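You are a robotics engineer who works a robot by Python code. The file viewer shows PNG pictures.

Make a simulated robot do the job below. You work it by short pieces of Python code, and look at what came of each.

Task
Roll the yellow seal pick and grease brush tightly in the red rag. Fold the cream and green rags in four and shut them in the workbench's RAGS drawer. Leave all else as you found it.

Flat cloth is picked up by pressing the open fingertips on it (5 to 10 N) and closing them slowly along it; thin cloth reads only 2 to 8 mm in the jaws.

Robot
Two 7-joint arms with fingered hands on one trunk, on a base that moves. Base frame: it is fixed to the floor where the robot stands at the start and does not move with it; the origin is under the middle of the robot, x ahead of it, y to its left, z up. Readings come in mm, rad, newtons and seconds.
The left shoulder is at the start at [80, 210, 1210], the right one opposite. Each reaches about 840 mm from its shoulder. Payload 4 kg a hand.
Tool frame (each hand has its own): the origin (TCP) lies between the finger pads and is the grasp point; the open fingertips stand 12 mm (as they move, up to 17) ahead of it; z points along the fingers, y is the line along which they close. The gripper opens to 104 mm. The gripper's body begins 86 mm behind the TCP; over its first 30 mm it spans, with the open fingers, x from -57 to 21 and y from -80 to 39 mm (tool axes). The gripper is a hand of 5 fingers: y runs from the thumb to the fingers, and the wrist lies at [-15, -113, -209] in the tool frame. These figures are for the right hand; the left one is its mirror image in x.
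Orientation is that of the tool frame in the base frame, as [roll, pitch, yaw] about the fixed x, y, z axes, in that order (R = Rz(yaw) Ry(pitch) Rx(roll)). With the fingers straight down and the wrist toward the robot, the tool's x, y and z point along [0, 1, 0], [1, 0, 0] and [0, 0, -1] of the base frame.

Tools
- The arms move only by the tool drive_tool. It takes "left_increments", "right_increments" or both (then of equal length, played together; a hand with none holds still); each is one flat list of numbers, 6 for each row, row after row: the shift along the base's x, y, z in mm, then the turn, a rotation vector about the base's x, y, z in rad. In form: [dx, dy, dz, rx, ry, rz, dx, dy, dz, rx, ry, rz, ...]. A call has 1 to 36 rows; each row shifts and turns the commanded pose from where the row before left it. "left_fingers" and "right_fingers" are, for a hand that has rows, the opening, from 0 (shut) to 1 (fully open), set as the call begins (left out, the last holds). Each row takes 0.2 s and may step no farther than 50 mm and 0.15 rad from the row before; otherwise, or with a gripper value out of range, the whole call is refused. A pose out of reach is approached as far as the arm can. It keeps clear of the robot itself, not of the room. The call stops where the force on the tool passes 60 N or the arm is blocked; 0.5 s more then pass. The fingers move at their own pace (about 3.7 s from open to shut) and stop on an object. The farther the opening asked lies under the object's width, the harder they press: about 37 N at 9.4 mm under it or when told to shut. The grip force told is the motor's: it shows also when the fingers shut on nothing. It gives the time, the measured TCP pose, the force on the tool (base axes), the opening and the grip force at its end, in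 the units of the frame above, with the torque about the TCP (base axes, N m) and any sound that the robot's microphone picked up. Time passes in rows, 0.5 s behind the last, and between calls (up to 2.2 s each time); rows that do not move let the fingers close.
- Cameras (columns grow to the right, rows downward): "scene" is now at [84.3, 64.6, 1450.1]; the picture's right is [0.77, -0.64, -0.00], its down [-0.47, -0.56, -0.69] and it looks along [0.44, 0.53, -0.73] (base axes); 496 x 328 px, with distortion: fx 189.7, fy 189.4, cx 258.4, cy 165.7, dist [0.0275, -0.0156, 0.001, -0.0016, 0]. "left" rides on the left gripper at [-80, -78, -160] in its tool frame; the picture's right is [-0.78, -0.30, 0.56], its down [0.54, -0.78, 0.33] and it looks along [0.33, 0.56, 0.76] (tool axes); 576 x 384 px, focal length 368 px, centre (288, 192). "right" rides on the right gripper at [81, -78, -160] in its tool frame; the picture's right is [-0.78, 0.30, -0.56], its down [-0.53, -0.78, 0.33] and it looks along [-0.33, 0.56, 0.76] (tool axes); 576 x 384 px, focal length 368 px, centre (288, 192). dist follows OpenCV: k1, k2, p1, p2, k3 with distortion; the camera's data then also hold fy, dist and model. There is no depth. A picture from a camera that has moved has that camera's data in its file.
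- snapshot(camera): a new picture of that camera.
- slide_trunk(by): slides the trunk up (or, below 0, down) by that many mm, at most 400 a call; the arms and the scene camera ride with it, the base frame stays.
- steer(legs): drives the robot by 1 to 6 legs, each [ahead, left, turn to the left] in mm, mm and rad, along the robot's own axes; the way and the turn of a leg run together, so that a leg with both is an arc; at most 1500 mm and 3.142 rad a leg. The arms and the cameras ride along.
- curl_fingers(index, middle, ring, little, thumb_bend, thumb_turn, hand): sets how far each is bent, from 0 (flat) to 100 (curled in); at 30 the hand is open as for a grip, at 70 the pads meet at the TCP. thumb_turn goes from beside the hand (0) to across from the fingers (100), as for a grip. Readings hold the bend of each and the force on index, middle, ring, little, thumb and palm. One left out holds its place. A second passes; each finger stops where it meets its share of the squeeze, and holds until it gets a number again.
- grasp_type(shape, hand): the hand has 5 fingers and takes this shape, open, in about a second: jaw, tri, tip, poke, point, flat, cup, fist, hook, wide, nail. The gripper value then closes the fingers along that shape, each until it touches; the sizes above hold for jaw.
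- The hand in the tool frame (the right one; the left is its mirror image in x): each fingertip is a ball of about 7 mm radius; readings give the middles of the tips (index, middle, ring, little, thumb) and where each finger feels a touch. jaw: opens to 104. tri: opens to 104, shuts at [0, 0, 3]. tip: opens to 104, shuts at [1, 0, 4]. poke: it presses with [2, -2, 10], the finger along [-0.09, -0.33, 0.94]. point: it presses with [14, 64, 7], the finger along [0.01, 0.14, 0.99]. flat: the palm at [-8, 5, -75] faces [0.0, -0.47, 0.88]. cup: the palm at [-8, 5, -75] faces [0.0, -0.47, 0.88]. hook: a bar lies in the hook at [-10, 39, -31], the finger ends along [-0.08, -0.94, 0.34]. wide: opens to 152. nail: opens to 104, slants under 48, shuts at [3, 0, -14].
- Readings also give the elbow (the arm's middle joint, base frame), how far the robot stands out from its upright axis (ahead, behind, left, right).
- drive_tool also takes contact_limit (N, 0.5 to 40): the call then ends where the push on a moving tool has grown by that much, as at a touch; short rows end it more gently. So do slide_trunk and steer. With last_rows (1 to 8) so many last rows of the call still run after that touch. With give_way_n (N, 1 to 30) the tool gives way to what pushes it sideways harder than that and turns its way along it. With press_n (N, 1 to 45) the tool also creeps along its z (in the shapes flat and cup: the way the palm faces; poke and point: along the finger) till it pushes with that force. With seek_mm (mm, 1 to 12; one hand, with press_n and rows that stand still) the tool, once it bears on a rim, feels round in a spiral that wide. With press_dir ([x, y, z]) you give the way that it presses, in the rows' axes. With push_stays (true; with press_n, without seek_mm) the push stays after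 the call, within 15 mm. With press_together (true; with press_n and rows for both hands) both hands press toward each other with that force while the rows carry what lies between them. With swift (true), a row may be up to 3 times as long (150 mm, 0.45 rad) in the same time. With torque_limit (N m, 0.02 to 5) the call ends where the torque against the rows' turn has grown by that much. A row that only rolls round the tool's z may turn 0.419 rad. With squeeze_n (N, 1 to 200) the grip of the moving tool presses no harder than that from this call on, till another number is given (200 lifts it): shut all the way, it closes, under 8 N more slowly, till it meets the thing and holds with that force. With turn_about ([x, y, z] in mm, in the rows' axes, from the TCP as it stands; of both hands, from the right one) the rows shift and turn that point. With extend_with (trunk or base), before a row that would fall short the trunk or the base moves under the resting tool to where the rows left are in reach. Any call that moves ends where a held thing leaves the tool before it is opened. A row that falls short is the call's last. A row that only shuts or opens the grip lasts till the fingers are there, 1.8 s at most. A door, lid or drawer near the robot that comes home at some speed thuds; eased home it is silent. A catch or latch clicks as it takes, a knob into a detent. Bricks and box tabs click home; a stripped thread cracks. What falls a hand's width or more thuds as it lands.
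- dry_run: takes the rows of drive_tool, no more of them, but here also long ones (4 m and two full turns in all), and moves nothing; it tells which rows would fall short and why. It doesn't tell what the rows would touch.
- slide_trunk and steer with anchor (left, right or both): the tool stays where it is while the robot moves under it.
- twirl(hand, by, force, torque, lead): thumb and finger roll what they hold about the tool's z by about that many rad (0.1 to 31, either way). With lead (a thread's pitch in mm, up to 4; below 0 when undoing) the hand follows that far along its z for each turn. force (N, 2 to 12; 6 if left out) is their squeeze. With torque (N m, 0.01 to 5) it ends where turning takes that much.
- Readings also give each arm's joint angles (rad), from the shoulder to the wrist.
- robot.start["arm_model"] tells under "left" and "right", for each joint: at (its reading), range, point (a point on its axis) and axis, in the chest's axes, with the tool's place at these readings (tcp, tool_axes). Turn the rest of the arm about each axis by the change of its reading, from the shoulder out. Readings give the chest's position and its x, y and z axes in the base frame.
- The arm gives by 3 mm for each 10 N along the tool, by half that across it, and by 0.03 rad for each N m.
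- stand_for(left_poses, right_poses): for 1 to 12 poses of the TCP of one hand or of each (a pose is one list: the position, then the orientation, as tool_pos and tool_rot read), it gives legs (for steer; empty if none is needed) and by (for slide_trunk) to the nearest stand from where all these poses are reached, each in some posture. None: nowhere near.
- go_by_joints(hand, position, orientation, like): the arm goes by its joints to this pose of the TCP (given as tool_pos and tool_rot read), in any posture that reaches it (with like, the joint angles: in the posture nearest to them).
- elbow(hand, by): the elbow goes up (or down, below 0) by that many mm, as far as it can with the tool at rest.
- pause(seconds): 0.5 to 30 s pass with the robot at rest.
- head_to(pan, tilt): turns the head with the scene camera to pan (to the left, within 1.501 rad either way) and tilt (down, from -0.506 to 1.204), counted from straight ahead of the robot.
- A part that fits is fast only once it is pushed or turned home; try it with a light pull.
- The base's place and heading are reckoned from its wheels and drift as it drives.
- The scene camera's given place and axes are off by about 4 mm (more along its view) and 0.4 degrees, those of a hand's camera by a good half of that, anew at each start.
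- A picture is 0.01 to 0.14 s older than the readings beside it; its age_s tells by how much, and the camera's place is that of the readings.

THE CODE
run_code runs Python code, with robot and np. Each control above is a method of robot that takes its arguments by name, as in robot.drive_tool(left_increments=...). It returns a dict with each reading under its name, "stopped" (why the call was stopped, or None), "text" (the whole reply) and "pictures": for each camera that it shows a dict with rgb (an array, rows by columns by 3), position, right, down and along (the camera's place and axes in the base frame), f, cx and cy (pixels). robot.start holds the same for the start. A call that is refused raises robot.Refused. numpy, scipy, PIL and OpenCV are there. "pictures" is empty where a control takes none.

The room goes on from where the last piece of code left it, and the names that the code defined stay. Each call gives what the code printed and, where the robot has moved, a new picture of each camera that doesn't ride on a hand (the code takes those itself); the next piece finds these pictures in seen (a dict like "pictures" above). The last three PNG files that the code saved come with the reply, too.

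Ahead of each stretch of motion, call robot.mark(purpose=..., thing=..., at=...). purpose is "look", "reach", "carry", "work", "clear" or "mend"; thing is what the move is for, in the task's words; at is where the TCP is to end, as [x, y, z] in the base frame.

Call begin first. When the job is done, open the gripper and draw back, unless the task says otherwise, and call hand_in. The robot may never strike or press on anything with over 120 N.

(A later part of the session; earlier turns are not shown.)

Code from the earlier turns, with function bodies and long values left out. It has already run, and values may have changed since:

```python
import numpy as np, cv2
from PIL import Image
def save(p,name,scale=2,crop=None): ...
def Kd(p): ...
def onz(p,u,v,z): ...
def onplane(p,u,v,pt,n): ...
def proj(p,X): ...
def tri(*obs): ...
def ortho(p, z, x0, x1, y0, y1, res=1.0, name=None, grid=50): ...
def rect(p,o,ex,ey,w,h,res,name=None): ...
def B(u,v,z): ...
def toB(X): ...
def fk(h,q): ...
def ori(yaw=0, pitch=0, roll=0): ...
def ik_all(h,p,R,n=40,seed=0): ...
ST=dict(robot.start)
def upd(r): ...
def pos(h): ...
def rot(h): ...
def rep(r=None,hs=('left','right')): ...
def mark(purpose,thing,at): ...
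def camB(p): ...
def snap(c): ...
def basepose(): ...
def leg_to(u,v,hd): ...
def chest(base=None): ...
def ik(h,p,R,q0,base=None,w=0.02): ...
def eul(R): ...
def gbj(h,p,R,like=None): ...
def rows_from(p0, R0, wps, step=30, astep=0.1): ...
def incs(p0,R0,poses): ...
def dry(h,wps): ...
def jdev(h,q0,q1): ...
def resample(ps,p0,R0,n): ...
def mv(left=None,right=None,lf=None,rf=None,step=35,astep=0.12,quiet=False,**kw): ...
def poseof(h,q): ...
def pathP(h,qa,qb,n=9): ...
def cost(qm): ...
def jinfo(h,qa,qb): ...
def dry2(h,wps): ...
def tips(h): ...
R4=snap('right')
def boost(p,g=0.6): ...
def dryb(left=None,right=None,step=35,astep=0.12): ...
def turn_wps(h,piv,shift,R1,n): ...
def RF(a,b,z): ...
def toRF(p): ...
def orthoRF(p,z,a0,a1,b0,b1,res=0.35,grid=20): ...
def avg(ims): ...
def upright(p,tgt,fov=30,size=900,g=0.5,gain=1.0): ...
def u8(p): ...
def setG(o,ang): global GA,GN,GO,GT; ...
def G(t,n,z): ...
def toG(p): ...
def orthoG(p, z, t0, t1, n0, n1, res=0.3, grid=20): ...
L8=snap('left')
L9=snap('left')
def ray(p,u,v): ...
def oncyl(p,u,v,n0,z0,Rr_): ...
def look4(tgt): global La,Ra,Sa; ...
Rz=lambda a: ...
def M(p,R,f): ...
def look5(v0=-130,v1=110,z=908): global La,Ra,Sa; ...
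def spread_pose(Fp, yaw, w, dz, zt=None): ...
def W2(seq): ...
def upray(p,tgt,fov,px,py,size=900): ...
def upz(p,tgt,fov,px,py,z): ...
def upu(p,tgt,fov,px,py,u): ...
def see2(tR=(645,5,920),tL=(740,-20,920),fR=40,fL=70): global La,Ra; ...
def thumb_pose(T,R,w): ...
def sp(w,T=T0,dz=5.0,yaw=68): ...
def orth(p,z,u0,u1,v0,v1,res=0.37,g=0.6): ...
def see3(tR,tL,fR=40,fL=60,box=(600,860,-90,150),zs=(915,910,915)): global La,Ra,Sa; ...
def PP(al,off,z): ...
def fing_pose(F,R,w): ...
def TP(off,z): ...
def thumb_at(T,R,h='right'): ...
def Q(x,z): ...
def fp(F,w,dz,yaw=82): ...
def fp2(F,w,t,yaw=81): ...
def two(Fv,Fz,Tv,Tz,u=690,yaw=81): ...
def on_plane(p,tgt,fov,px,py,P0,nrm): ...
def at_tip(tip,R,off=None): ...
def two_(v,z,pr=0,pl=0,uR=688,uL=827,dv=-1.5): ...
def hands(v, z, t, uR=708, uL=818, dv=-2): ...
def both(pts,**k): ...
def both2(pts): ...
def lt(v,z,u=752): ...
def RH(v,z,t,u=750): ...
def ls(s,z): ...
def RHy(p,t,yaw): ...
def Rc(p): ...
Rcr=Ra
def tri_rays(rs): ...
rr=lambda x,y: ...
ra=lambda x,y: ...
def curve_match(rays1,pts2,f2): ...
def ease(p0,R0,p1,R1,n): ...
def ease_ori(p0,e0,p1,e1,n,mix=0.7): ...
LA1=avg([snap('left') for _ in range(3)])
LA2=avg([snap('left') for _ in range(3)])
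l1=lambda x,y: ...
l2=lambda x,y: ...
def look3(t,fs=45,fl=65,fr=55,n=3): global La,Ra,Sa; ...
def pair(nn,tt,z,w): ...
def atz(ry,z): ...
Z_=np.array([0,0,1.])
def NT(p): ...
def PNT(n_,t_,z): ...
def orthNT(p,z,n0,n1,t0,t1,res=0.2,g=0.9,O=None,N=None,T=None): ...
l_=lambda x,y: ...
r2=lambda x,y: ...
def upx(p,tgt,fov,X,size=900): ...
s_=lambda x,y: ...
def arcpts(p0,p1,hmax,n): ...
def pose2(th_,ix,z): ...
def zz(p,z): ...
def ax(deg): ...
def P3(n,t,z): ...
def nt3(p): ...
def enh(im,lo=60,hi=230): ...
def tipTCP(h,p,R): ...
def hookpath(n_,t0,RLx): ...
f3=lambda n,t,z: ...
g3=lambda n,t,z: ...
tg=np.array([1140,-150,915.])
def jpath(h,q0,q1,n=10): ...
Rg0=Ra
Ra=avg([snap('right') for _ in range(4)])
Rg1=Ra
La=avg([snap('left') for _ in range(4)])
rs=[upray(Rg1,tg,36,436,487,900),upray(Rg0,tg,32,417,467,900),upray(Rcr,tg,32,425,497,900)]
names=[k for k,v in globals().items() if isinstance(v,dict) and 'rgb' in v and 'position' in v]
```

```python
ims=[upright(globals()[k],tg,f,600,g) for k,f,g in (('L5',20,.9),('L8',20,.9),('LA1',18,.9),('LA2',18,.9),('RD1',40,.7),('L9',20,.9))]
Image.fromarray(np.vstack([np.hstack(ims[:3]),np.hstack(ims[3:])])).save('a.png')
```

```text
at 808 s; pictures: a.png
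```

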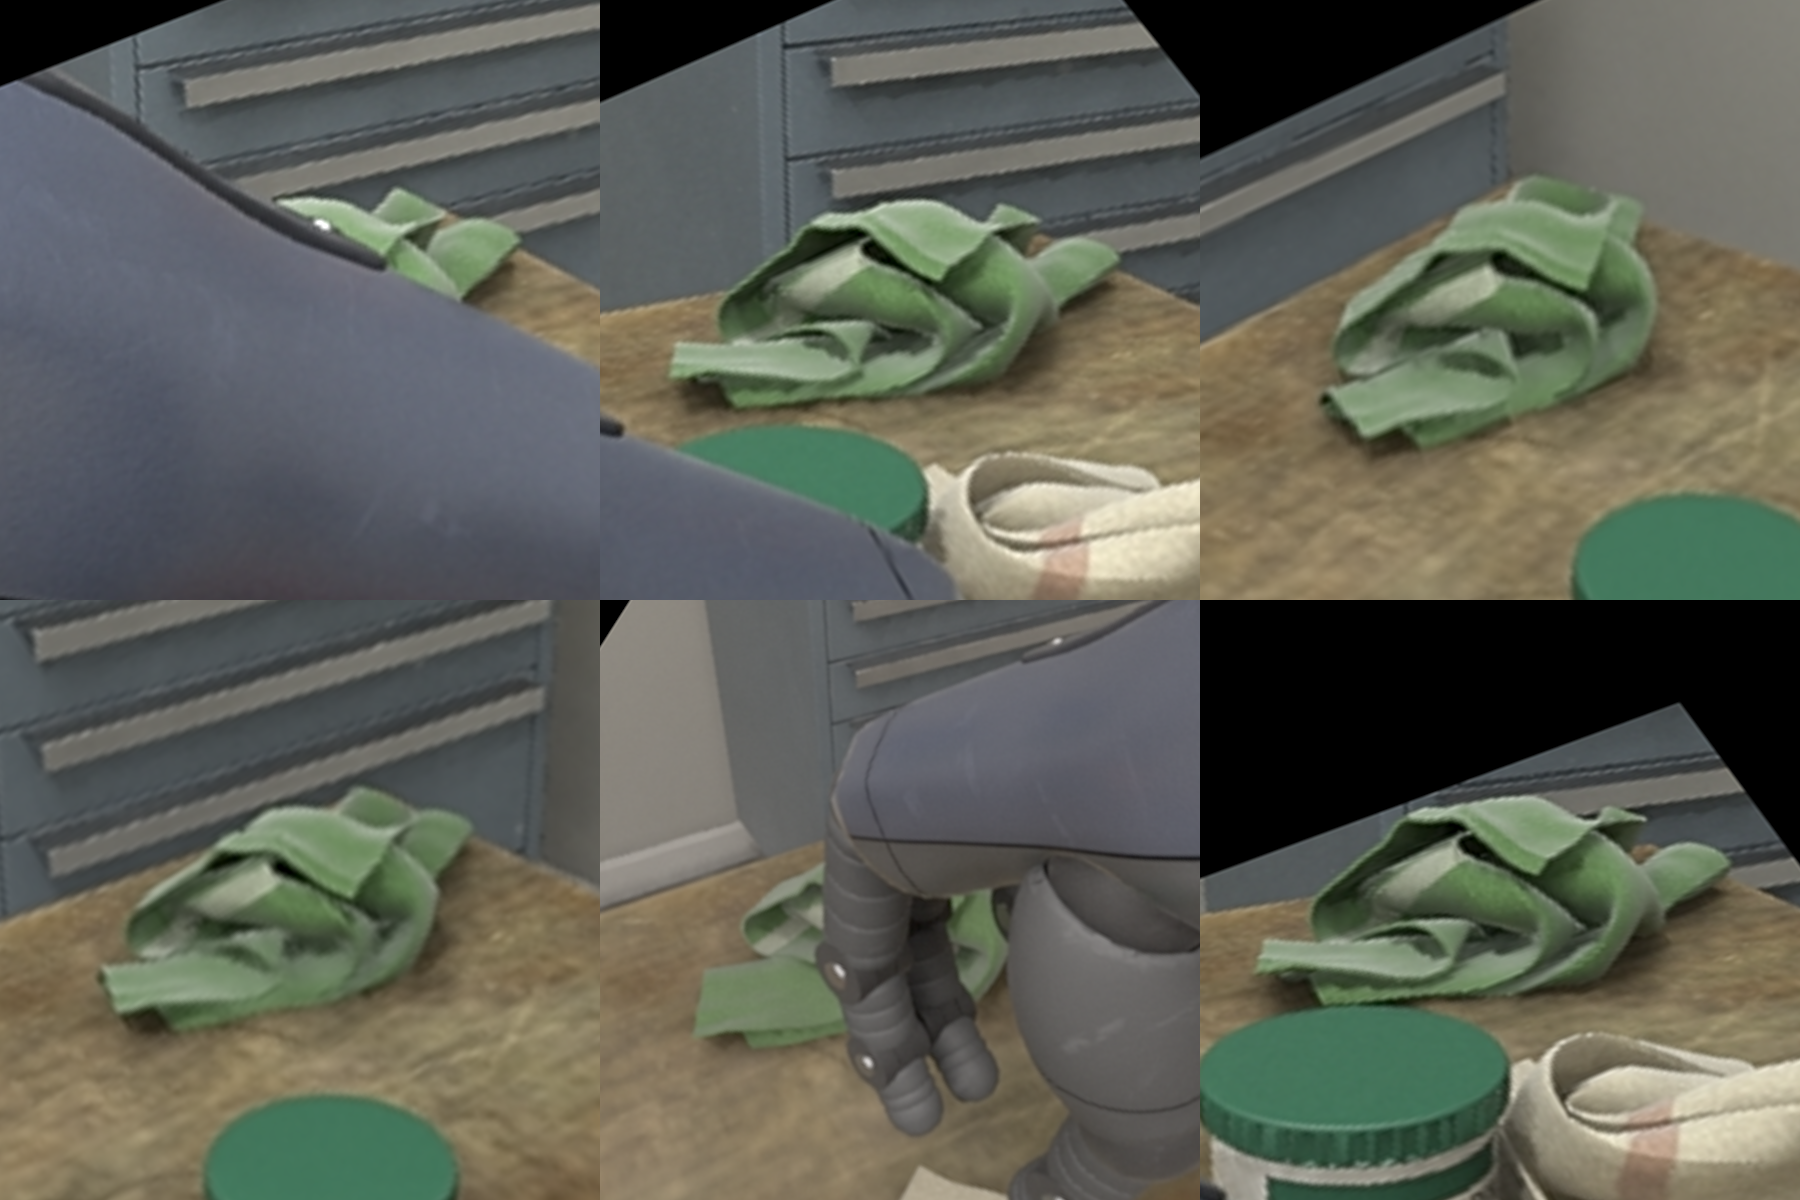

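```python
def T5(l8,la1,la2,l9,rg):
    rs=[upray(L8,tg,20,*l8,600),upray(LA1,tg,18,*la1,600),upray(LA2,tg,18,*la2,600),upray(L9,tg,20,*l9,600)]
    if rg: rs.append(upray(Rg1,tg,36,*rg,900))
    return tri_rays(rs)
print('corner',T5((340,280),(392,290),(355,297),(342,273),(436,487)))
print('left edge',T5((265,236),(295,252),(275,250),(262,220),(357,402)))
print('right edge',T5((390,235),(408,222),(388,245),(395,225),(530,420)))
print('under fold peak',T5((262,245),(295,265),(272,265),(258,238),(362,420)))
print('under fold nose',T5((345,322),(393,320),(362,325),(345,315),(440,528)))
print('right fold',T5((435,290),(455,295),(435,295),(425,290),(525,520)))
print('top hump',T5((310,202),(300,205),(290,208),(320,198),(430,353)))
print('left flap corner',T5((70,375),(165,440),(120,410),(57,370),(130,558)))
```

```text
corner (array([1090.6, -134.4,  939.4]), [0.9, 0.9, 2.2, 2.1, 2.0])
left edge (array([1117.8, -121.6,  950.1]), [3.3, 1.6, 1.9, 2.8, 3.4])
right edge (array([1105.9, -163.5,  945.9]), [1.0, 2.8, 2.1, 1.0, 1.5])
under fold peak (array([1118.6, -121.6,  944.9]), [2.0, 1.2, 1.8, 1.9, 2.4])
under fold nose (array([1090.1, -135.9,  927. ]), [1.8, 2.2, 2.6, 1.7, 2.9])
right fold (array([1078. , -156.6,  934.9]), [4.5, 3.3, 3.6, 1.2, 4.0])
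top hump (array([1137.3, -148.7,  950.8]), [3.3, 1.4, 4.3, 6.4, 5.0])
left flap corner (array([1115. ,  -54.4,  915.2]), [1.5, 1.5, 2.1, 1.7, 2.8])
at 808 s; pictures: none, as the robot has not moved
```

```python
K=np.array([1090.7,-134,938.5])
qr=np.array(ST['right_joint angles'])
for yw,pt in ((-12,40),(0,40),(-20,38)):
    Rg=ori(yw,pt); fw=np.array([np.cos(np.radians(yw)),np.sin(np.radians(yw)),0]); bis=np.array([0.94,-0.34,0])
    th0=K-bis*16-Z_*5; th1=K-bis*5-Z_*6; th2=K+bis*3+Z_*7; th3=K+bis*13+Z_*13
    for nm,T,w in (('0',th0,32),('1',th1,32),('2',th2,32),('3',th3,0)):
        P=thumb_pose(T,Rg,w); q,i=ik('right',P,Rg,qr); print(yw,pt,nm,P.round(),q.round(2),i)
```

```text
-12 40 0 [1091. -132.  952.] [-0.37  0.94  1.08  0.44 -0.04  0.22 -0.79] {'err': 0.0, 'rerr': 0.0, 'marg': 0.41, 'elb': array([ 589.,  -73., 1137.]), 'wr': array([ 872., -101., 1039.])}
-12 40 1 [1102. -136.  951.] [-0.3   0.97  1.01  0.33  0.02  0.26 -0.81] {'err': 0.0, 'rerr': 0.001, 'marg': 0.29, 'elb': array([ 601.,  -89., 1143.]), 'wr': array([ 882., -104., 1038.])}
-12 40 2 [1109. -138.  964.] [-0.29  1.    1.04  0.33  0.01  0.24 -0.85] {'err': 0.0, 'rerr': 0.001, 'marg': 0.29, 'elb': array([ 607.,  -88., 1151.]), 'wr': array([ 889., -107., 1051.])}
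-12 40 3 [1107. -139.  959.] [-0.29  0.99  1.03  0.33  0.01  0.25 -0.83] {'err': 0.0, 'rerr': 0.001, 'marg': 0.3, 'elb': array([ 605.,  -89., 1148.]), 'wr': array([ 887., -108., 1047.])}
0 40 0 [1092. -129.  952.] [-0.14  0.81  0.28  0.5  -0.05  0.05 -0.15] {'err': 0.0, 'rerr': 0.0, 'marg': 0.47, 'elb': array([ 576., -141., 1101.]), 'wr': array([ 870., -143., 1039.])}
0 40 1 [1102. -132.  951.] [-0.12  0.87  0.27  0.39 -0.1   0.09 -0.11] {'err': 0.0, 'rerr': 0.0, 'marg': 0.36, 'elb': array([ 589., -146., 1113.]), 'wr': array([ 881., -147., 1038.])}
0 40 2 [1110. -135.  964.] [-0.1   0.9   0.25  0.39 -0.08  0.07 -0.12] {'err': 0.0, 'rerr': 0.0, 'marg': 0.36, 'elb': array([ 595., -148., 1119.]), 'wr': array([ 888., -150., 1051.])}
0 40 3 [1107. -138.  959.] [-0.09  0.88  0.21  0.4  -0.08  0.07 -0.09] {'err': 0.0, 'rerr': 0.0, 'marg': 0.36, 'elb': array([ 593., -152., 1115.]), 'wr': array([ 885., -153., 1047.])}
-20 38 0 [1091. -134.  951.] [-0.14  0.92 -0.29  0.33 -1.35 -0.57  1.77] {'err': 0.1, 'rerr': 0.001, 'marg': 0.29, 'elb': array([ 601., -149., 1125.]), 'wr': array([ 881.,  -74., 1046.])}
-20 38 1 [1102. -138.  950.] [-0.15  1.01 -0.43  0.18 -1.32 -0.56  1.91] {'err': 0.1, 'rerr': 0.001, 'marg': 0.14, 'elb': array([ 617., -149., 1145.]), 'wr': array([ 891.,  -78., 1045.])}
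-20 38 2 [1109. -141.  963.] [-0.14  1.03 -0.41  0.17 -1.3  -0.55  1.87] {'err': 0.1, 'rerr': 0.001, 'marg': 0.14, 'elb': array([ 621., -149., 1152.]), 'wr': array([ 899.,  -80., 1058.])}
-20 38 3 [1107. -140.  959.] [-0.14  1.02 -0.42  0.18 -1.31 -0.55  1.88] {'err': 0.1, 'rerr': 0.001, 'marg': 0.14, 'elb': array([ 620., -149., 1149.]), 'wr': array([ 896.,  -79., 1054.])}
at 808 s; pictures: none, as the robot has not moved
```

```python
Rg=ori(-8,40); bis=np.array([0.955,-0.30,0])
th0=K-bis*22-Z_*4
P0=thumb_pose(th0,Rg,33)
mark('reach','green rag',thumb_pose(K+bis*13+Z_*13,Rg,0))
w=ease_ori(pos('right'),(0,35,0),P0+np.array([-14,2,14]),(-8,40,0),11)+[(P0,Rg,3)]
dryb(right=w)
r=mv(right=w,rf=33/104)
print(tips('right')[[0,1,4]].round(1))
Ra=avg([snap('right') for _ in range(4)]); Rg2=Ra
Image.fromarray(upright(Ra,K,40,900,0.7)).save('a.png')
```

```text
14 ['every row is in reach']
right p [1087.2 -129.2  952. ] z [ 0.63 -0.08 -0.77] y [ 0.76 -0.11  0.64] F [0.2 0.3 0.9] w 34.6 gf 0.0 ff [0.0, 0.1, 0.0, 0.0, 0.0, 0.0] elb [ 579.  -70. 1129.] q [-0.4   0.91  1.08  0.55 -0.59  0.12 -0.22]
  > right joints allow a turn about the tool's z of: [0.698, 0.0]
[[1109.5 -124.7  963.8]
 [1106.1 -139.9  963.3]
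 [1071.  -126.2  933.8]]
at 811 s; pictures: scene, a.png
```

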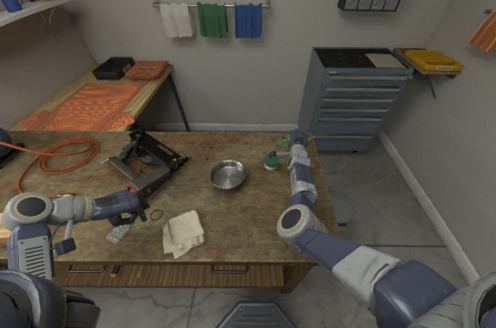

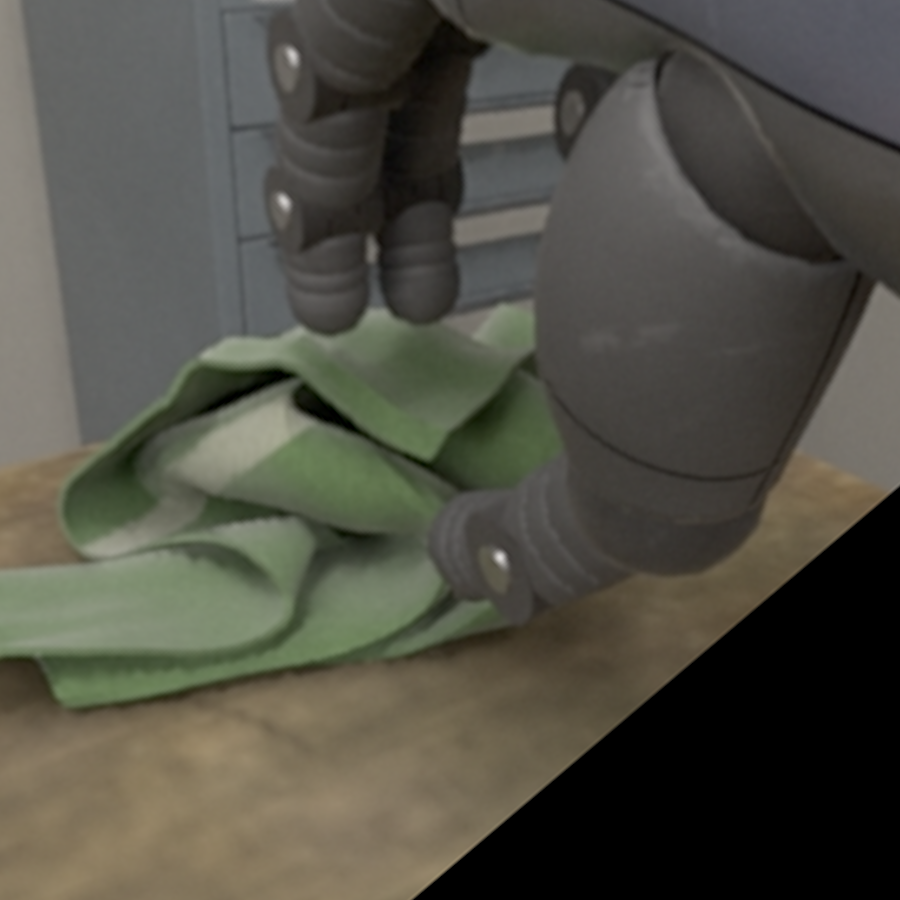

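```python
r2=upray(Rg2,K,40,432,461,900)
rs=[upray(Rg1,tg,36,436,487,900),upray(Rg0,tg,32,417,467,900),upray(Rcr,tg,32,425,497,900),r2,r2,r2]
print(tri_rays(rs))
rs+= [upray(L8,tg,20,340,280,600),upray(LA1,tg,18,392,290,600),upray(LA2,tg,18,355,297,600)]
print(tri_rays(rs))
for t in tips('right')[[0,1,4]]: print(np.round(upx(Rg2,K,40,t,900)))
```

```text
(array([1095.8, -134.1,  934.2]), [0.3, 0.7, 0.9, 0.2, 0.2, 0.2])
(array([1091.2, -132.9,  938.1]), [0.6, 0.7, 1.3, 2.3, 2.3, 2.3, 2.7, 2.6, 2.5])
[339. 285.]
[426. 277.]
[481. 534.]
at 811 s; pictures: none, as the robot has not moved
```

```python
K=np.array([1093,-132.5,936.])
offT=(tips('right')[4]-pos('right'))
f=lambda T: T-offT
mark('reach','green rag',f(K+bis*3+Z_*8))
r=mv(right=[(f(K-bis*13-Z_*6.5),Rg,2),(f(K-bis*5-Z_*6.5),Rg,2),(f(K+bis*0-Z_*2),Rg,2),(f(K+bis*4+Z_*8),Rg,3)])
print(tips('right')[[0,1,4]].round(1))
Ra=avg([snap('right') for _ in range(4)]); Rg3=Ra
Image.fromarray(upright(Ra,K+Z_*8,35,900,0.7)).save('a.png')
```

```text
right p [1112.1 -136.6  963.1] z [ 0.64 -0.09 -0.77] y [ 0.76 -0.1   0.64] F [-0.7 -0.6 -1.2] w 34.6 gf 0.0 ff [0.0, 0.0, 0.0, 0.0, 0.0, 0.1] elb [ 609.  -85. 1155.] q [-0.29  1.01  1.17  0.36 -0.6   0.18 -0.38]
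  > right joints allow a turn about the tool's z of: [0.349, 0.0]
[[1134.3 -132.   974.9]
 [1131.  -147.2  974.5]
 [1095.9 -133.7  944.9]]
at 814 s; pictures: scene, a.png
```

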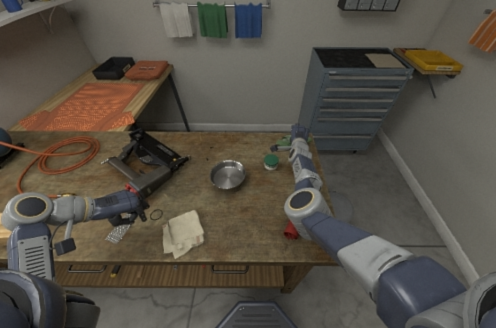

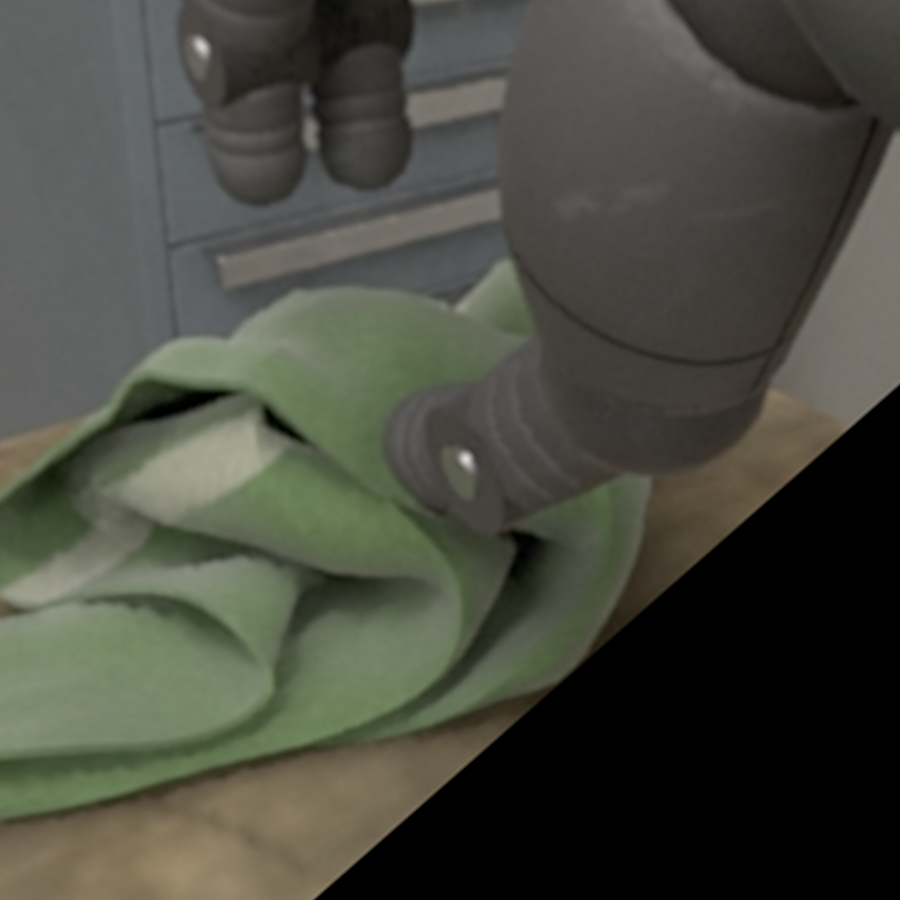

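```python
Kl=np.array([1115,-54.4,915.2])
mark('mend','green rag',np.array([1075,-95,975.]))
p0=pos('right')
w=[(p0+np.array([-10,1,8]),Rg,2),(np.array([1075,-105,978.]),ori(-4,37),4)]
r=mv(right=w)
Ra=avg([snap('right') for _ in range(4)]); Rg4=Ra
Image.fromarray(upright(Ra,np.array([1115,-90,920.]),45,900,0.7)).save('a.png')
c,C=chest()
for dz in (0,-50,-110):
  for e in ((0,30),(10,30),(0,35),(-15,30)):
    q,i=ik('right',[1130,-66,922],ori(*e),np.array(ST['right_joint angles']),base=(c[0]-4,c[1]-2,c[2]+dz)); print(dz,e,q.round(2),i)
```

```text
right p [1074.4 -105.6  977.7] z [ 0.6  -0.04 -0.8 ] y [ 0.79 -0.06  0.61] F [ 0.1 -0.5 -1.2] w 34.6 gf 0.1 ff [0.1, 0.0, 0.0, 0.0, 0.1, 0.1] elb [ 558.  -68. 1109.] q [-0.46  0.83  0.86  0.75 -0.47 -0.11 -0.13]
  > right joints allow a turn about the tool's z of: [0.0, 0.0]
0 (0, 30) [-0.18  1.09  1.17  0.03 -0.27  0.13 -0.82] {'err': 23.8, 'rerr': 0.041, 'marg': 0.0, 'elb': array([ 631., -112., 1177.]), 'wr': array([ 903.,  -91., 1051.])}
0 (10, 30) [-0.13  1.09  0.53  0.03 -0.72  0.08  0.17] {'err': 24.0, 'rerr': 0.05, 'marg': 0.0, 'elb': array([ 629., -132., 1167.]), 'wr': array([ 906., -110., 1051.])}
0 (0, 35) [-0.18  1.07  1.01  0.03 -0.37  0.19 -0.57] {'err': 23.6, 'rerr': 0.031, 'marg': 0.0, 'elb': array([ 627., -114., 1169.]), 'wr': array([ 898.,  -91., 1041.])}
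0 (-15, 30) [-0.23  1.1   1.39  0.03 -0.02  0.29 -1.15] {'err': 27.4, 'rerr': 0.141, 'marg': 0.0, 'elb': array([ 630.,  -97., 1183.]), 'wr': array([ 899.,  -65., 1053.])}
-50 (0, 30) [-0.17  1.17 -0.    0.03 -1.39 -0.15  1.46] {'err': 3.9, 'rerr': 0.014, 'marg': 0.0, 'elb': array([ 639., -131., 1135.]), 'wr': array([ 922.,  -84., 1046.])}
-50 (10, 30) [-0.13  1.18  1.07  0.03  0.29 -0.06 -1.38] {'err': 4.4, 'rerr': 0.017, 'marg': 0.0, 'elb': array([ 644., -124., 1147.]), 'wr': array([ 927., -114., 1046.])}
-50 (0, 35) [-0.19  1.15  1.21  0.03 -0.22  0.17 -0.93] {'err': 2.2, 'rerr': 0.006, 'marg': 0.0, 'elb': array([ 637., -107., 1142.]), 'wr': array([ 915.,  -83., 1029.])}
-50 (-15, 30) [-0.23  1.16 -0.05  0.03 -1.42 -0.38  1.67] {'err': 10.6, 'rerr': 0.081, 'marg': 0.0, 'elb': array([ 636., -116., 1135.]), 'wr': array([ 915.,  -48., 1045.])}
-110 (0, 30) [-0.3   1.16  0.77  0.35 -0.9  -0.25  0.21] {'err': 0.0, 'rerr': 0.0, 'marg': 0.31, 'elb': array([ 628.,  -84., 1077.]), 'wr': array([ 927.,  -81., 1046.])}
-110 (10, 30) [-0.23  1.16  0.74  0.34 -0.1  -0.3  -0.63] {'err': 0.0, 'rerr': 0.0, 'marg': 0.3, 'elb': array([ 634., -103., 1077.]), 'wr': array([ 933., -116., 1047.])}
-110 (0, 35) [-0.35  1.14  1.02  0.4  -0.96 -0.11  0.05] {'err': 0.0, 'rerr': 0.001, 'marg': 0.37, 'elb': array([ 620.,  -68., 1076.]), 'wr': array([ 917.,  -81., 1028.])}
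-110 (-15, 30) [-0.27  1.24  0.13  0.1  -1.29 -0.52  1.33] {'err': 0.2, 'rerr': 0.002, 'marg': 0.06, 'elb': array([ 642., -100., 1096.]), 'wr': array([ 930.,  -28., 1046.])}
at 816 s; pictures: scene, a.png
```

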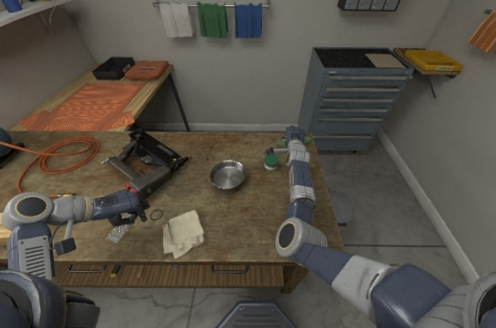

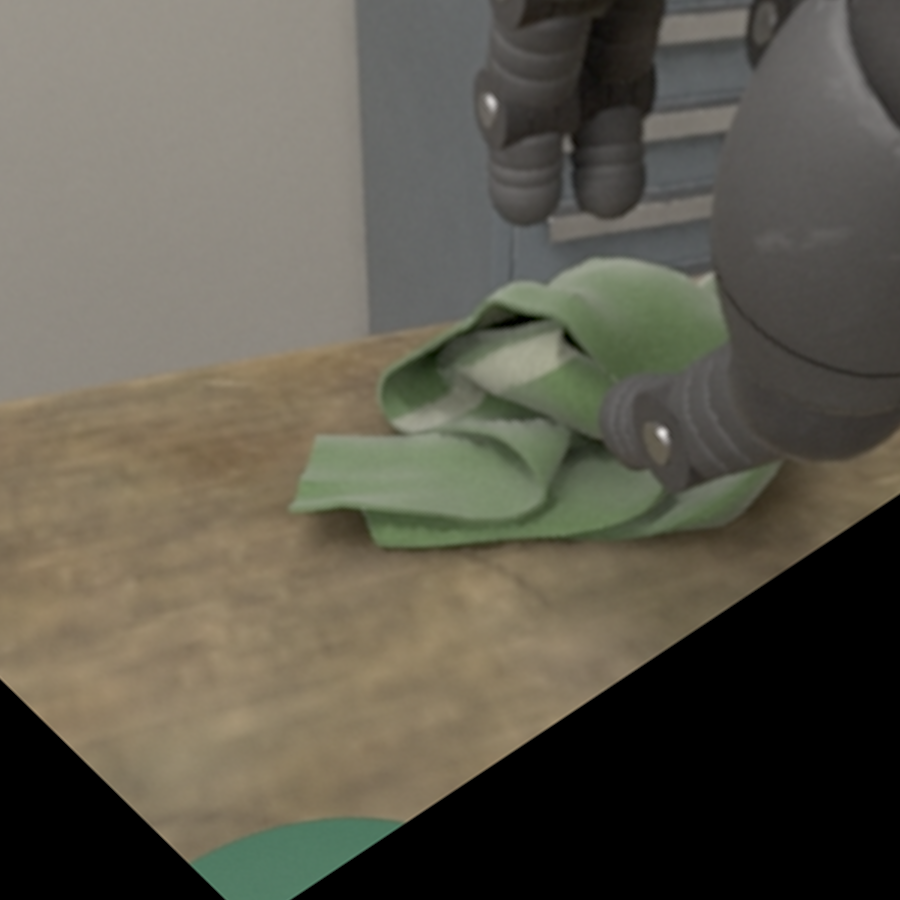

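```python
mark('reach','green rag',np.array([1128,-64,924.]))
r=upd(robot.slide_trunk(by=-100,anchor='both')); rep(r)
Rg=ori(-6,28)
P0=thumb_pose(Kl+np.array([-26,0,-2]),Rg,30)
w=ease_ori(pos('right'),(-4,37,0),P0+np.array([-6,0,14]),(-6,28,0),6)+[(P0,Rg,3)]
dryb(right=w); print(P0)
```

```text
left p [ 665.6  385.3 1009.9] z [ 0.09 -0.11 -0.99] y [ 0.63 -0.76  0.14] F [-1.9  1.6  1.4] w 0.0 gf 0.1 ff [0.0, 0.1, 0.0, 0.1, 0.0, 0.1] elb [ 351.  462. 1016.] q [ 1.6   0.85 -0.96  1.84  1.56 -1.73 -0.83]
right p [1074.9 -105.4  979.1] z [ 0.61 -0.04 -0.79] y [ 0.79 -0.06  0.61] F [ 0.3 -0.5 -0.8] w 34.6 gf 0.1 ff [0.1, 0.0, 0.0, 0.0, 0.0, 0.0] elb [ 563.  -57. 1022.] q [-0.5   0.88  0.76  1.   -0.44 -0.4  -0.13]
9 ['every row is in reach']
[1107.562  -56.351  927.088]
at 818 s; pictures: scene
```

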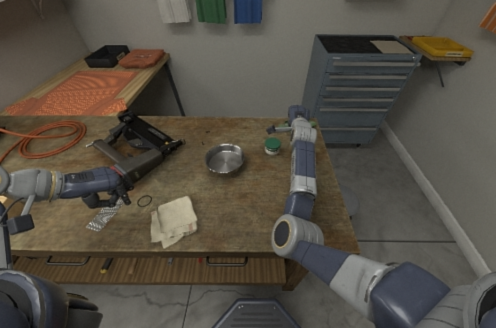

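```python
Rg=ori(6,28)
P0=thumb_pose(Kl+np.array([-24,-5,-1]),Rg,30)
w=ease_ori(pos('right'),(-4,37,0),P0+np.array([-3,0,16]),(6,28,0),6)+[(P0,Rg,3)]
dryb(right=w)
r=mv(right=w,rf=30/104)
print(tips('right')[[0,1,4]].round(1))
Ra=avg([snap('right') for _ in range(4)]); Rg5=Ra
Image.fromarray(upright(Ra,Kl,35,900,0.7)).save('a.png')
```

```text
9 ['every row is in reach']
right p [1109.1  -57.4  926.6] z [ 0.46  0.05 -0.89] y [0.88 0.09 0.46] F [-1.4 -0.4 -0.3] w 29.8 gf 0.0 ff [0.1, 0.0, 0.1, 0.0, 0.1, 0.0] elb [ 610.  -84. 1061.] q [-0.32  1.06  0.65  0.55 -0.31 -0.39 -0.26]
  > right joints allow a turn about the tool's z of: [0.0, -0.698]
[[1129.4  -48.1  932.9]
 [1131.2  -64.8  933.3]
 [1090.3  -59.2  913.1]]
at 820 s; pictures: scene, a.png
```

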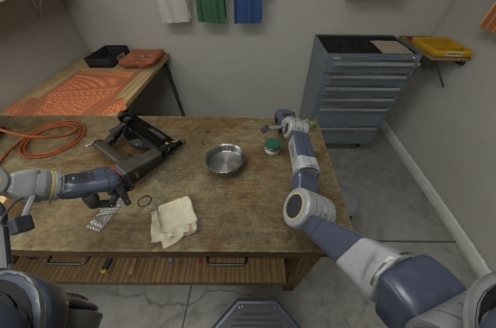

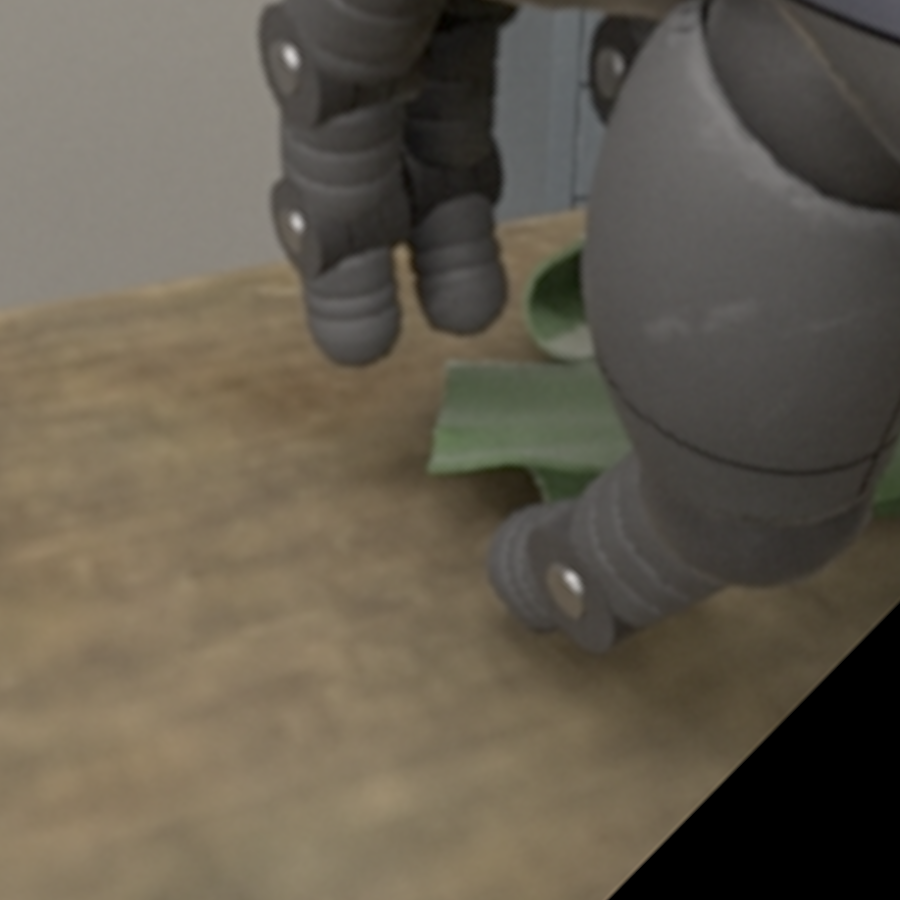

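```python
t4=np.array([1115,-90,920.]); tR4=np.array([1120,-90,910.])
for nm,a,b,c_,d_ in (('corner',(428,472),(289,511),(335,551),(130,558)),('far',(447,361),(317,436),(307,440),(168,492)),('low',None,(385,547),(418,545),(198,590))):
    rs=[upray(Rg4,t4,45,*b,900)]
    if a: rs.append(upray(Rg5,Kl,35,*a,900))
    print(nm,'new',tri_rays(rs) if a else atz(rs[0],903).round(1),'old',tri_rays([upray(R4,tR4,55,*c_,900),upray(Rg1,tg,36,*d_,900)]),'all',tri_rays(rs+[upray(R4,tR4,55,*c_,900),upray(Rg1,tg,36,*d_,900)]))
print(atz(upray(Rg5,Kl,35,545,500,900),903).round(1),atz(upray(Rg5,Kl,35,530,468,900),903).round(1))
```

```text
corner new (array([1118.7,  -52.4,  909.8]), [0.4, 0.4]) old (array([1114.3,  -52.1,  912. ]), [1.0, 1.0]) all (array([1114.5,  -51.7,  912.4]), [0.8, 0.8, 1.1, 1.2])
far new (array([1148.9,  -67.4,  908.4]), [0.2, 0.2]) old (array([1144. ,  -65.8,  911.9]), [0.2, 0.2]) all (array([1144.4,  -65.9,  911.4]), [0.4, 0.4, 0.2, 0.3])
low new [1107.   -71.1  903. ] old (array([1108. ,  -69.5,  902.9]), [0.1, 0.1]) all (array([1107.8,  -70.1,  902.7]), [1.2, 0.6, 0.6])
[1113.6  -69.4  903. ] [1122.1  -70.7  903. ]
at 820 s; pictures: none, as the robot has not moved
```

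```python
Rg=ori(0,27); w_=30
T_0=np.array([1099,-59,908.8]); T_1=np.array([1110,-59.5,908.8]); T_2=np.array([1115,-61,913.5]); T_3=np.array([1120,-63,921.])
offl=(tips('right')[4]-pos('right'))@rot('right'); f=lambda T: T-Rg@offl
mark('reach','green rag',f(T_3))
r=mv(right=[(f(T_0),Rg,3),(f(T_1),Rg,3),(f(T_2),Rg,2),(f(T_3),Rg,3)])
print(tips('right')[[0,1,4]].round(1))
Ra=avg([snap('right') for _ in range(4)]); Rg6=Ra
Image.fromarray(upright(Ra,T_3,35,900,0.7)).save('a.png')
```

```text
right p [1139.   -64.2  933.3] z [ 0.46  0.01 -0.89] y [0.89 0.   0.46] F [-0.4 -0.1 -1.3] w 29.8 gf 0.1 ff [0.0, 0.0, 0.0, 0.0, 0.0, 0.0] elb [ 642. -104. 1109.] q [-0.22  1.23  0.64  0.19 -0.93 -0.28  0.36]
  > right joints allow a turn about the tool's z of: [0.0, 0.0]
[[1160.3  -56.9  939.4]
 [1160.4  -73.8  939.7]
 [1120.   -64.1  920. ]]
at 823 s; pictures: scene, a.png
```

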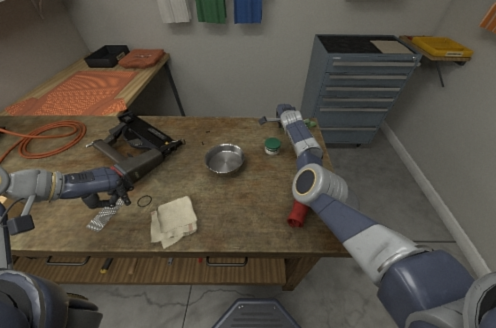

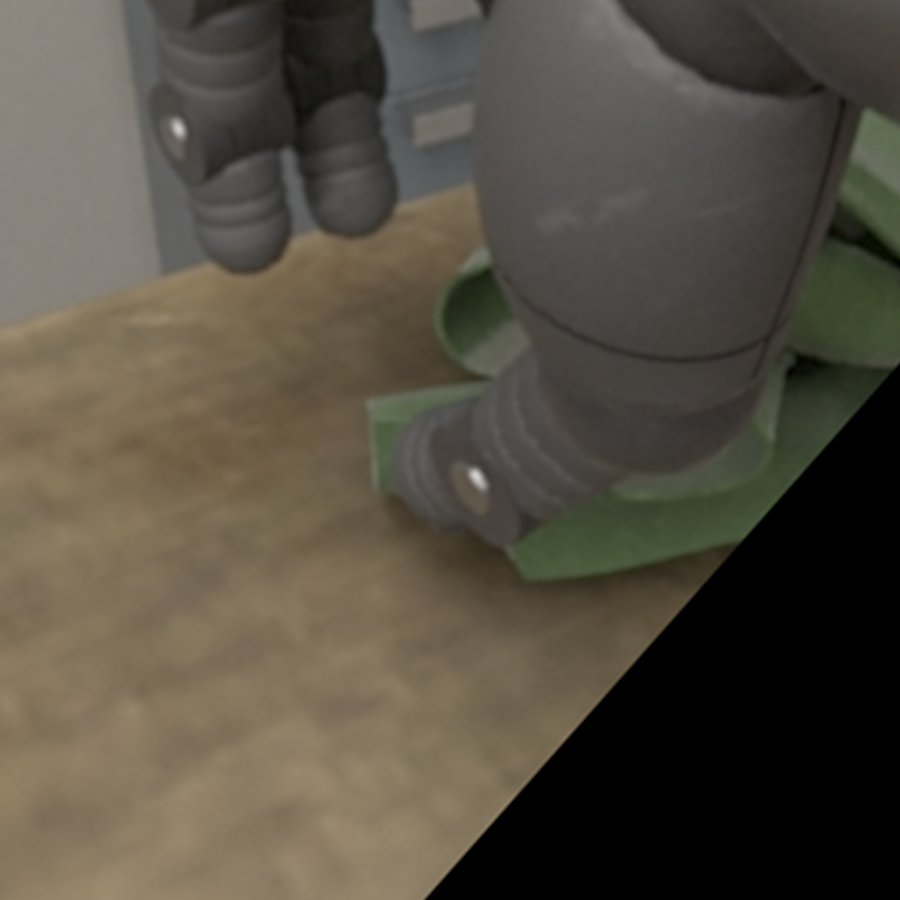

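```python
def atv(r_,v): o,d=r_; return o+d*(v-o[1])/d[1]
for nm,px,vs in (('corner',(378,493),(-52,-55,-58,-61)),('far',(368,402),(-62,-66,-70)),('low',(527,580),(-70,-74))):
    ry=upray(Rg6,T_3,35,*px,900); print(nm,[atv(ry,v).round(1) for v in vs])
print(atz(upray(Rg6,T_3,35,527,580,900),902.7))
```

```text
corner [array([1120. ,  -52. ,  918.5]), array([1125.6,  -55. ,  913. ]), array([1131.1,  -58. ,  907.5]), array([1136.7,  -61. ,  902. ])]
far [array([1140.4,  -62. ,  916.2]), array([1147.9,  -66. ,  909.7]), array([1155.4,  -70. ,  903.2])]
low [array([1110.9,  -70. ,  900.8]), array([1116.3,  -74. ,  894.2])]
[1109.3  -68.9  902.7]
at 823 s; pictures: none, as the robot has not moved
```

```python
Rg=ori(12,14); Pg=np.array([1117,-101,921.])
mark('mend','green rag',Pg)
p0=pos('right')
w=[(p0+np.array([-8,0,12]),ori(1,26),2),(np.array([1120,-85,958.]),ori(8,19),3),(Pg+np.array([-1,0,22]),Rg,3),(Pg,Rg,4)]
dryb(right=w)
```

```text
12 ['every row is in reach']
at 823 s; pictures: scene
```

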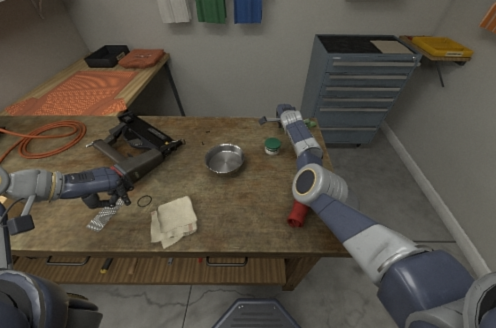

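```python
r=mv(right=w[:3],rf=50/104)
print(tips('right')[[0,1,4]].round(1))
Ra=avg([snap('right') for _ in range(4)]); Rg7=Ra
Image.fromarray(upright(Ra,np.array([1120,-80,912.]),40,900,0.7)).save('a.png')
```

```text
right p [1116.3 -101.2  943.9] z [ 0.23  0.05 -0.97] y [0.95 0.2  0.24] F [1.  0.9 1.5] w 48.6 gf 0.1 ff [0.1, 0.0, 0.0, 0.0, 0.1, 0.0] elb [ 660. -131. 1143.] q [-0.1   1.35  0.83  0.16 -0.5  -0.6  -0.39]
  > right joints allow a turn about the tool's z of: [0.524, 0.0]
[[1145.7  -87.   947.7]
 [1149.  -103.7  947.9]
 [1087.2 -107.6  934. ]]
at 825 s; pictures: scene, a.png
```

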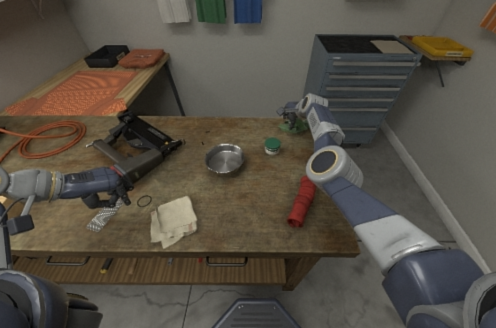

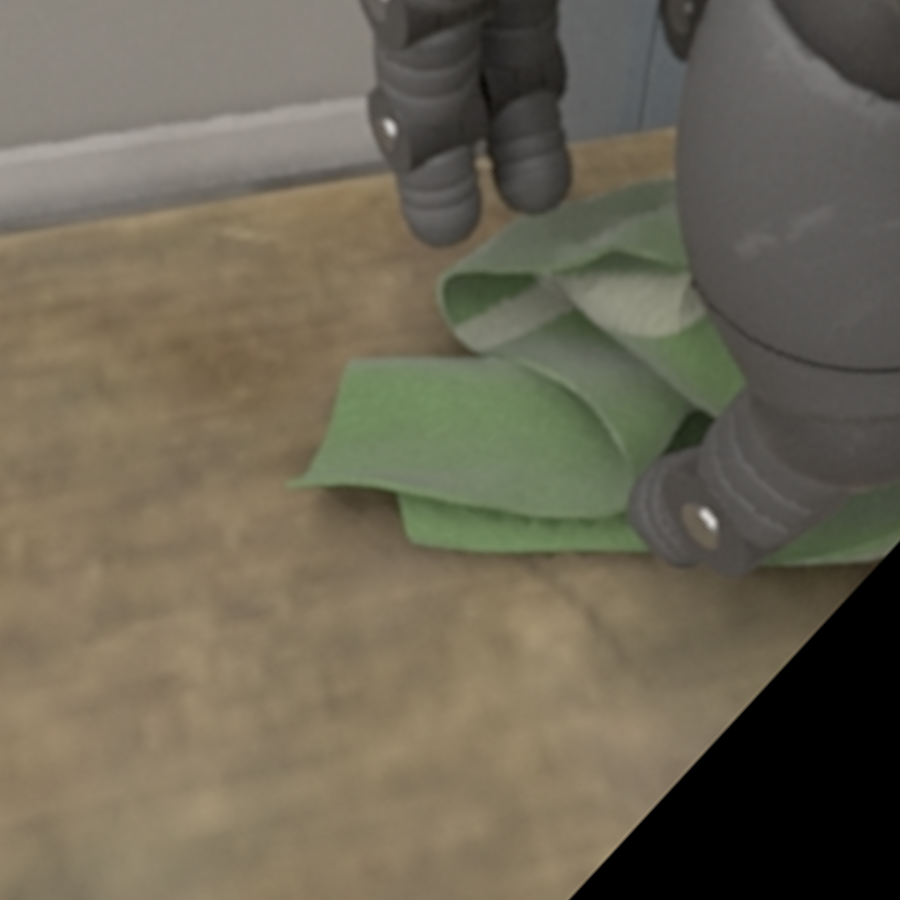

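```python
t7=np.array([1120,-80,912.])
ry=upray(Rg7,t7,40,289,486,900); rf_=upray(Rg7,t7,40,348,361,900)
for z in (908,911,914,917,920,923): print(z,atz(ry,z).round(1),atz(rf_,z).round(1),round(np.linalg.norm(atz(ry,z)-atz(rf_,910)),1))
print(atz(upray(Rg7,t7,40,412,545,900),902.7))
for px in ((400,490),(480,508),(560,518),(625,510)): print([atz(upray(Rg7,t7,40,*px,900),z).round(1) for z in (906,910,914)])
```

```text
908 [1122.3  -51.5  908. ] [1148.9  -67.6  908. ] 29.5
911 [1120.   -51.4  911. ] [1146.2  -67.2  911. ] 31.4
914 [1117.6  -51.3  914. ] [1143.4  -66.8  914. ] 33.8
917 [1115.3  -51.2  917. ] [1140.6  -66.4  917. ] 36.3
920 [1113.   -51.1  920. ] [1137.8  -66.   920. ] 39.1
923 [1110.7  -51.   923. ] [1135.   -65.7  923. ] 41.9
[1108.2  -70.2  902.7]
[array([1118. ,  -70.4,  906. ]), array([1115. ,  -69.9,  910. ]), array([1112.1,  -69.3,  914. ])]
[array([1110.6,  -83.1,  906. ]), array([1107.8,  -82.2,  910. ]), array([1105. ,  -81.4,  914. ])]
[array([1105. ,  -95.9,  906. ]), array([1102.4,  -94.8,  910. ]), array([1099.7,  -93.6,  914. ])]
[array([1103.8, -107.5,  906. ]), array([1101.2, -106. ,  910. ]), array([1098.5, -104.6,  914. ])]
at 825 s; pictures: none, as the robot has not moved
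```

```python
Pg=np.array([1115,-100,919.5])
mark('reach','green rag',Pg-Z_*4)
r=mv(right=[(Pg,Rg,4)],quiet=True)
r=mv(right=[(Pg-Z_*4.5,Rg,9),(Pg-Z_*4.5,Rg,3)],rf=0,squeeze_n=15)
print(tips('right')[[0,1,4]].round(1))
Ra=avg([snap('right') for _ in range(4)]); Rg8=Ra
Image.fromarray(upright(Ra,np.array([1120,-80,912.]),40,900,0.7)).save('a.png')
```

```text
right p [1114.4  -99.4  915.6] z [ 0.24  0.05 -0.97] y [0.95 0.21 0.25] F [1.8 0.1 2.6] w 0.0 gf 14.8 ff [0.0, 0.0, 0.1, 0.1, 0.1, 0.0] elb [ 660. -139. 1136.] q [-0.07  1.32  0.82  0.08 -0.5  -0.51 -0.4 ]
  > right joints allow a turn about the tool's z of: [0.349, 0.0]
[[1112.9  -88.6  912.4]
 [1115.4 -109.2  912.1]
 [1115.4  -99.3  912. ]]
at 831 s; pictures: scene, a.png
```

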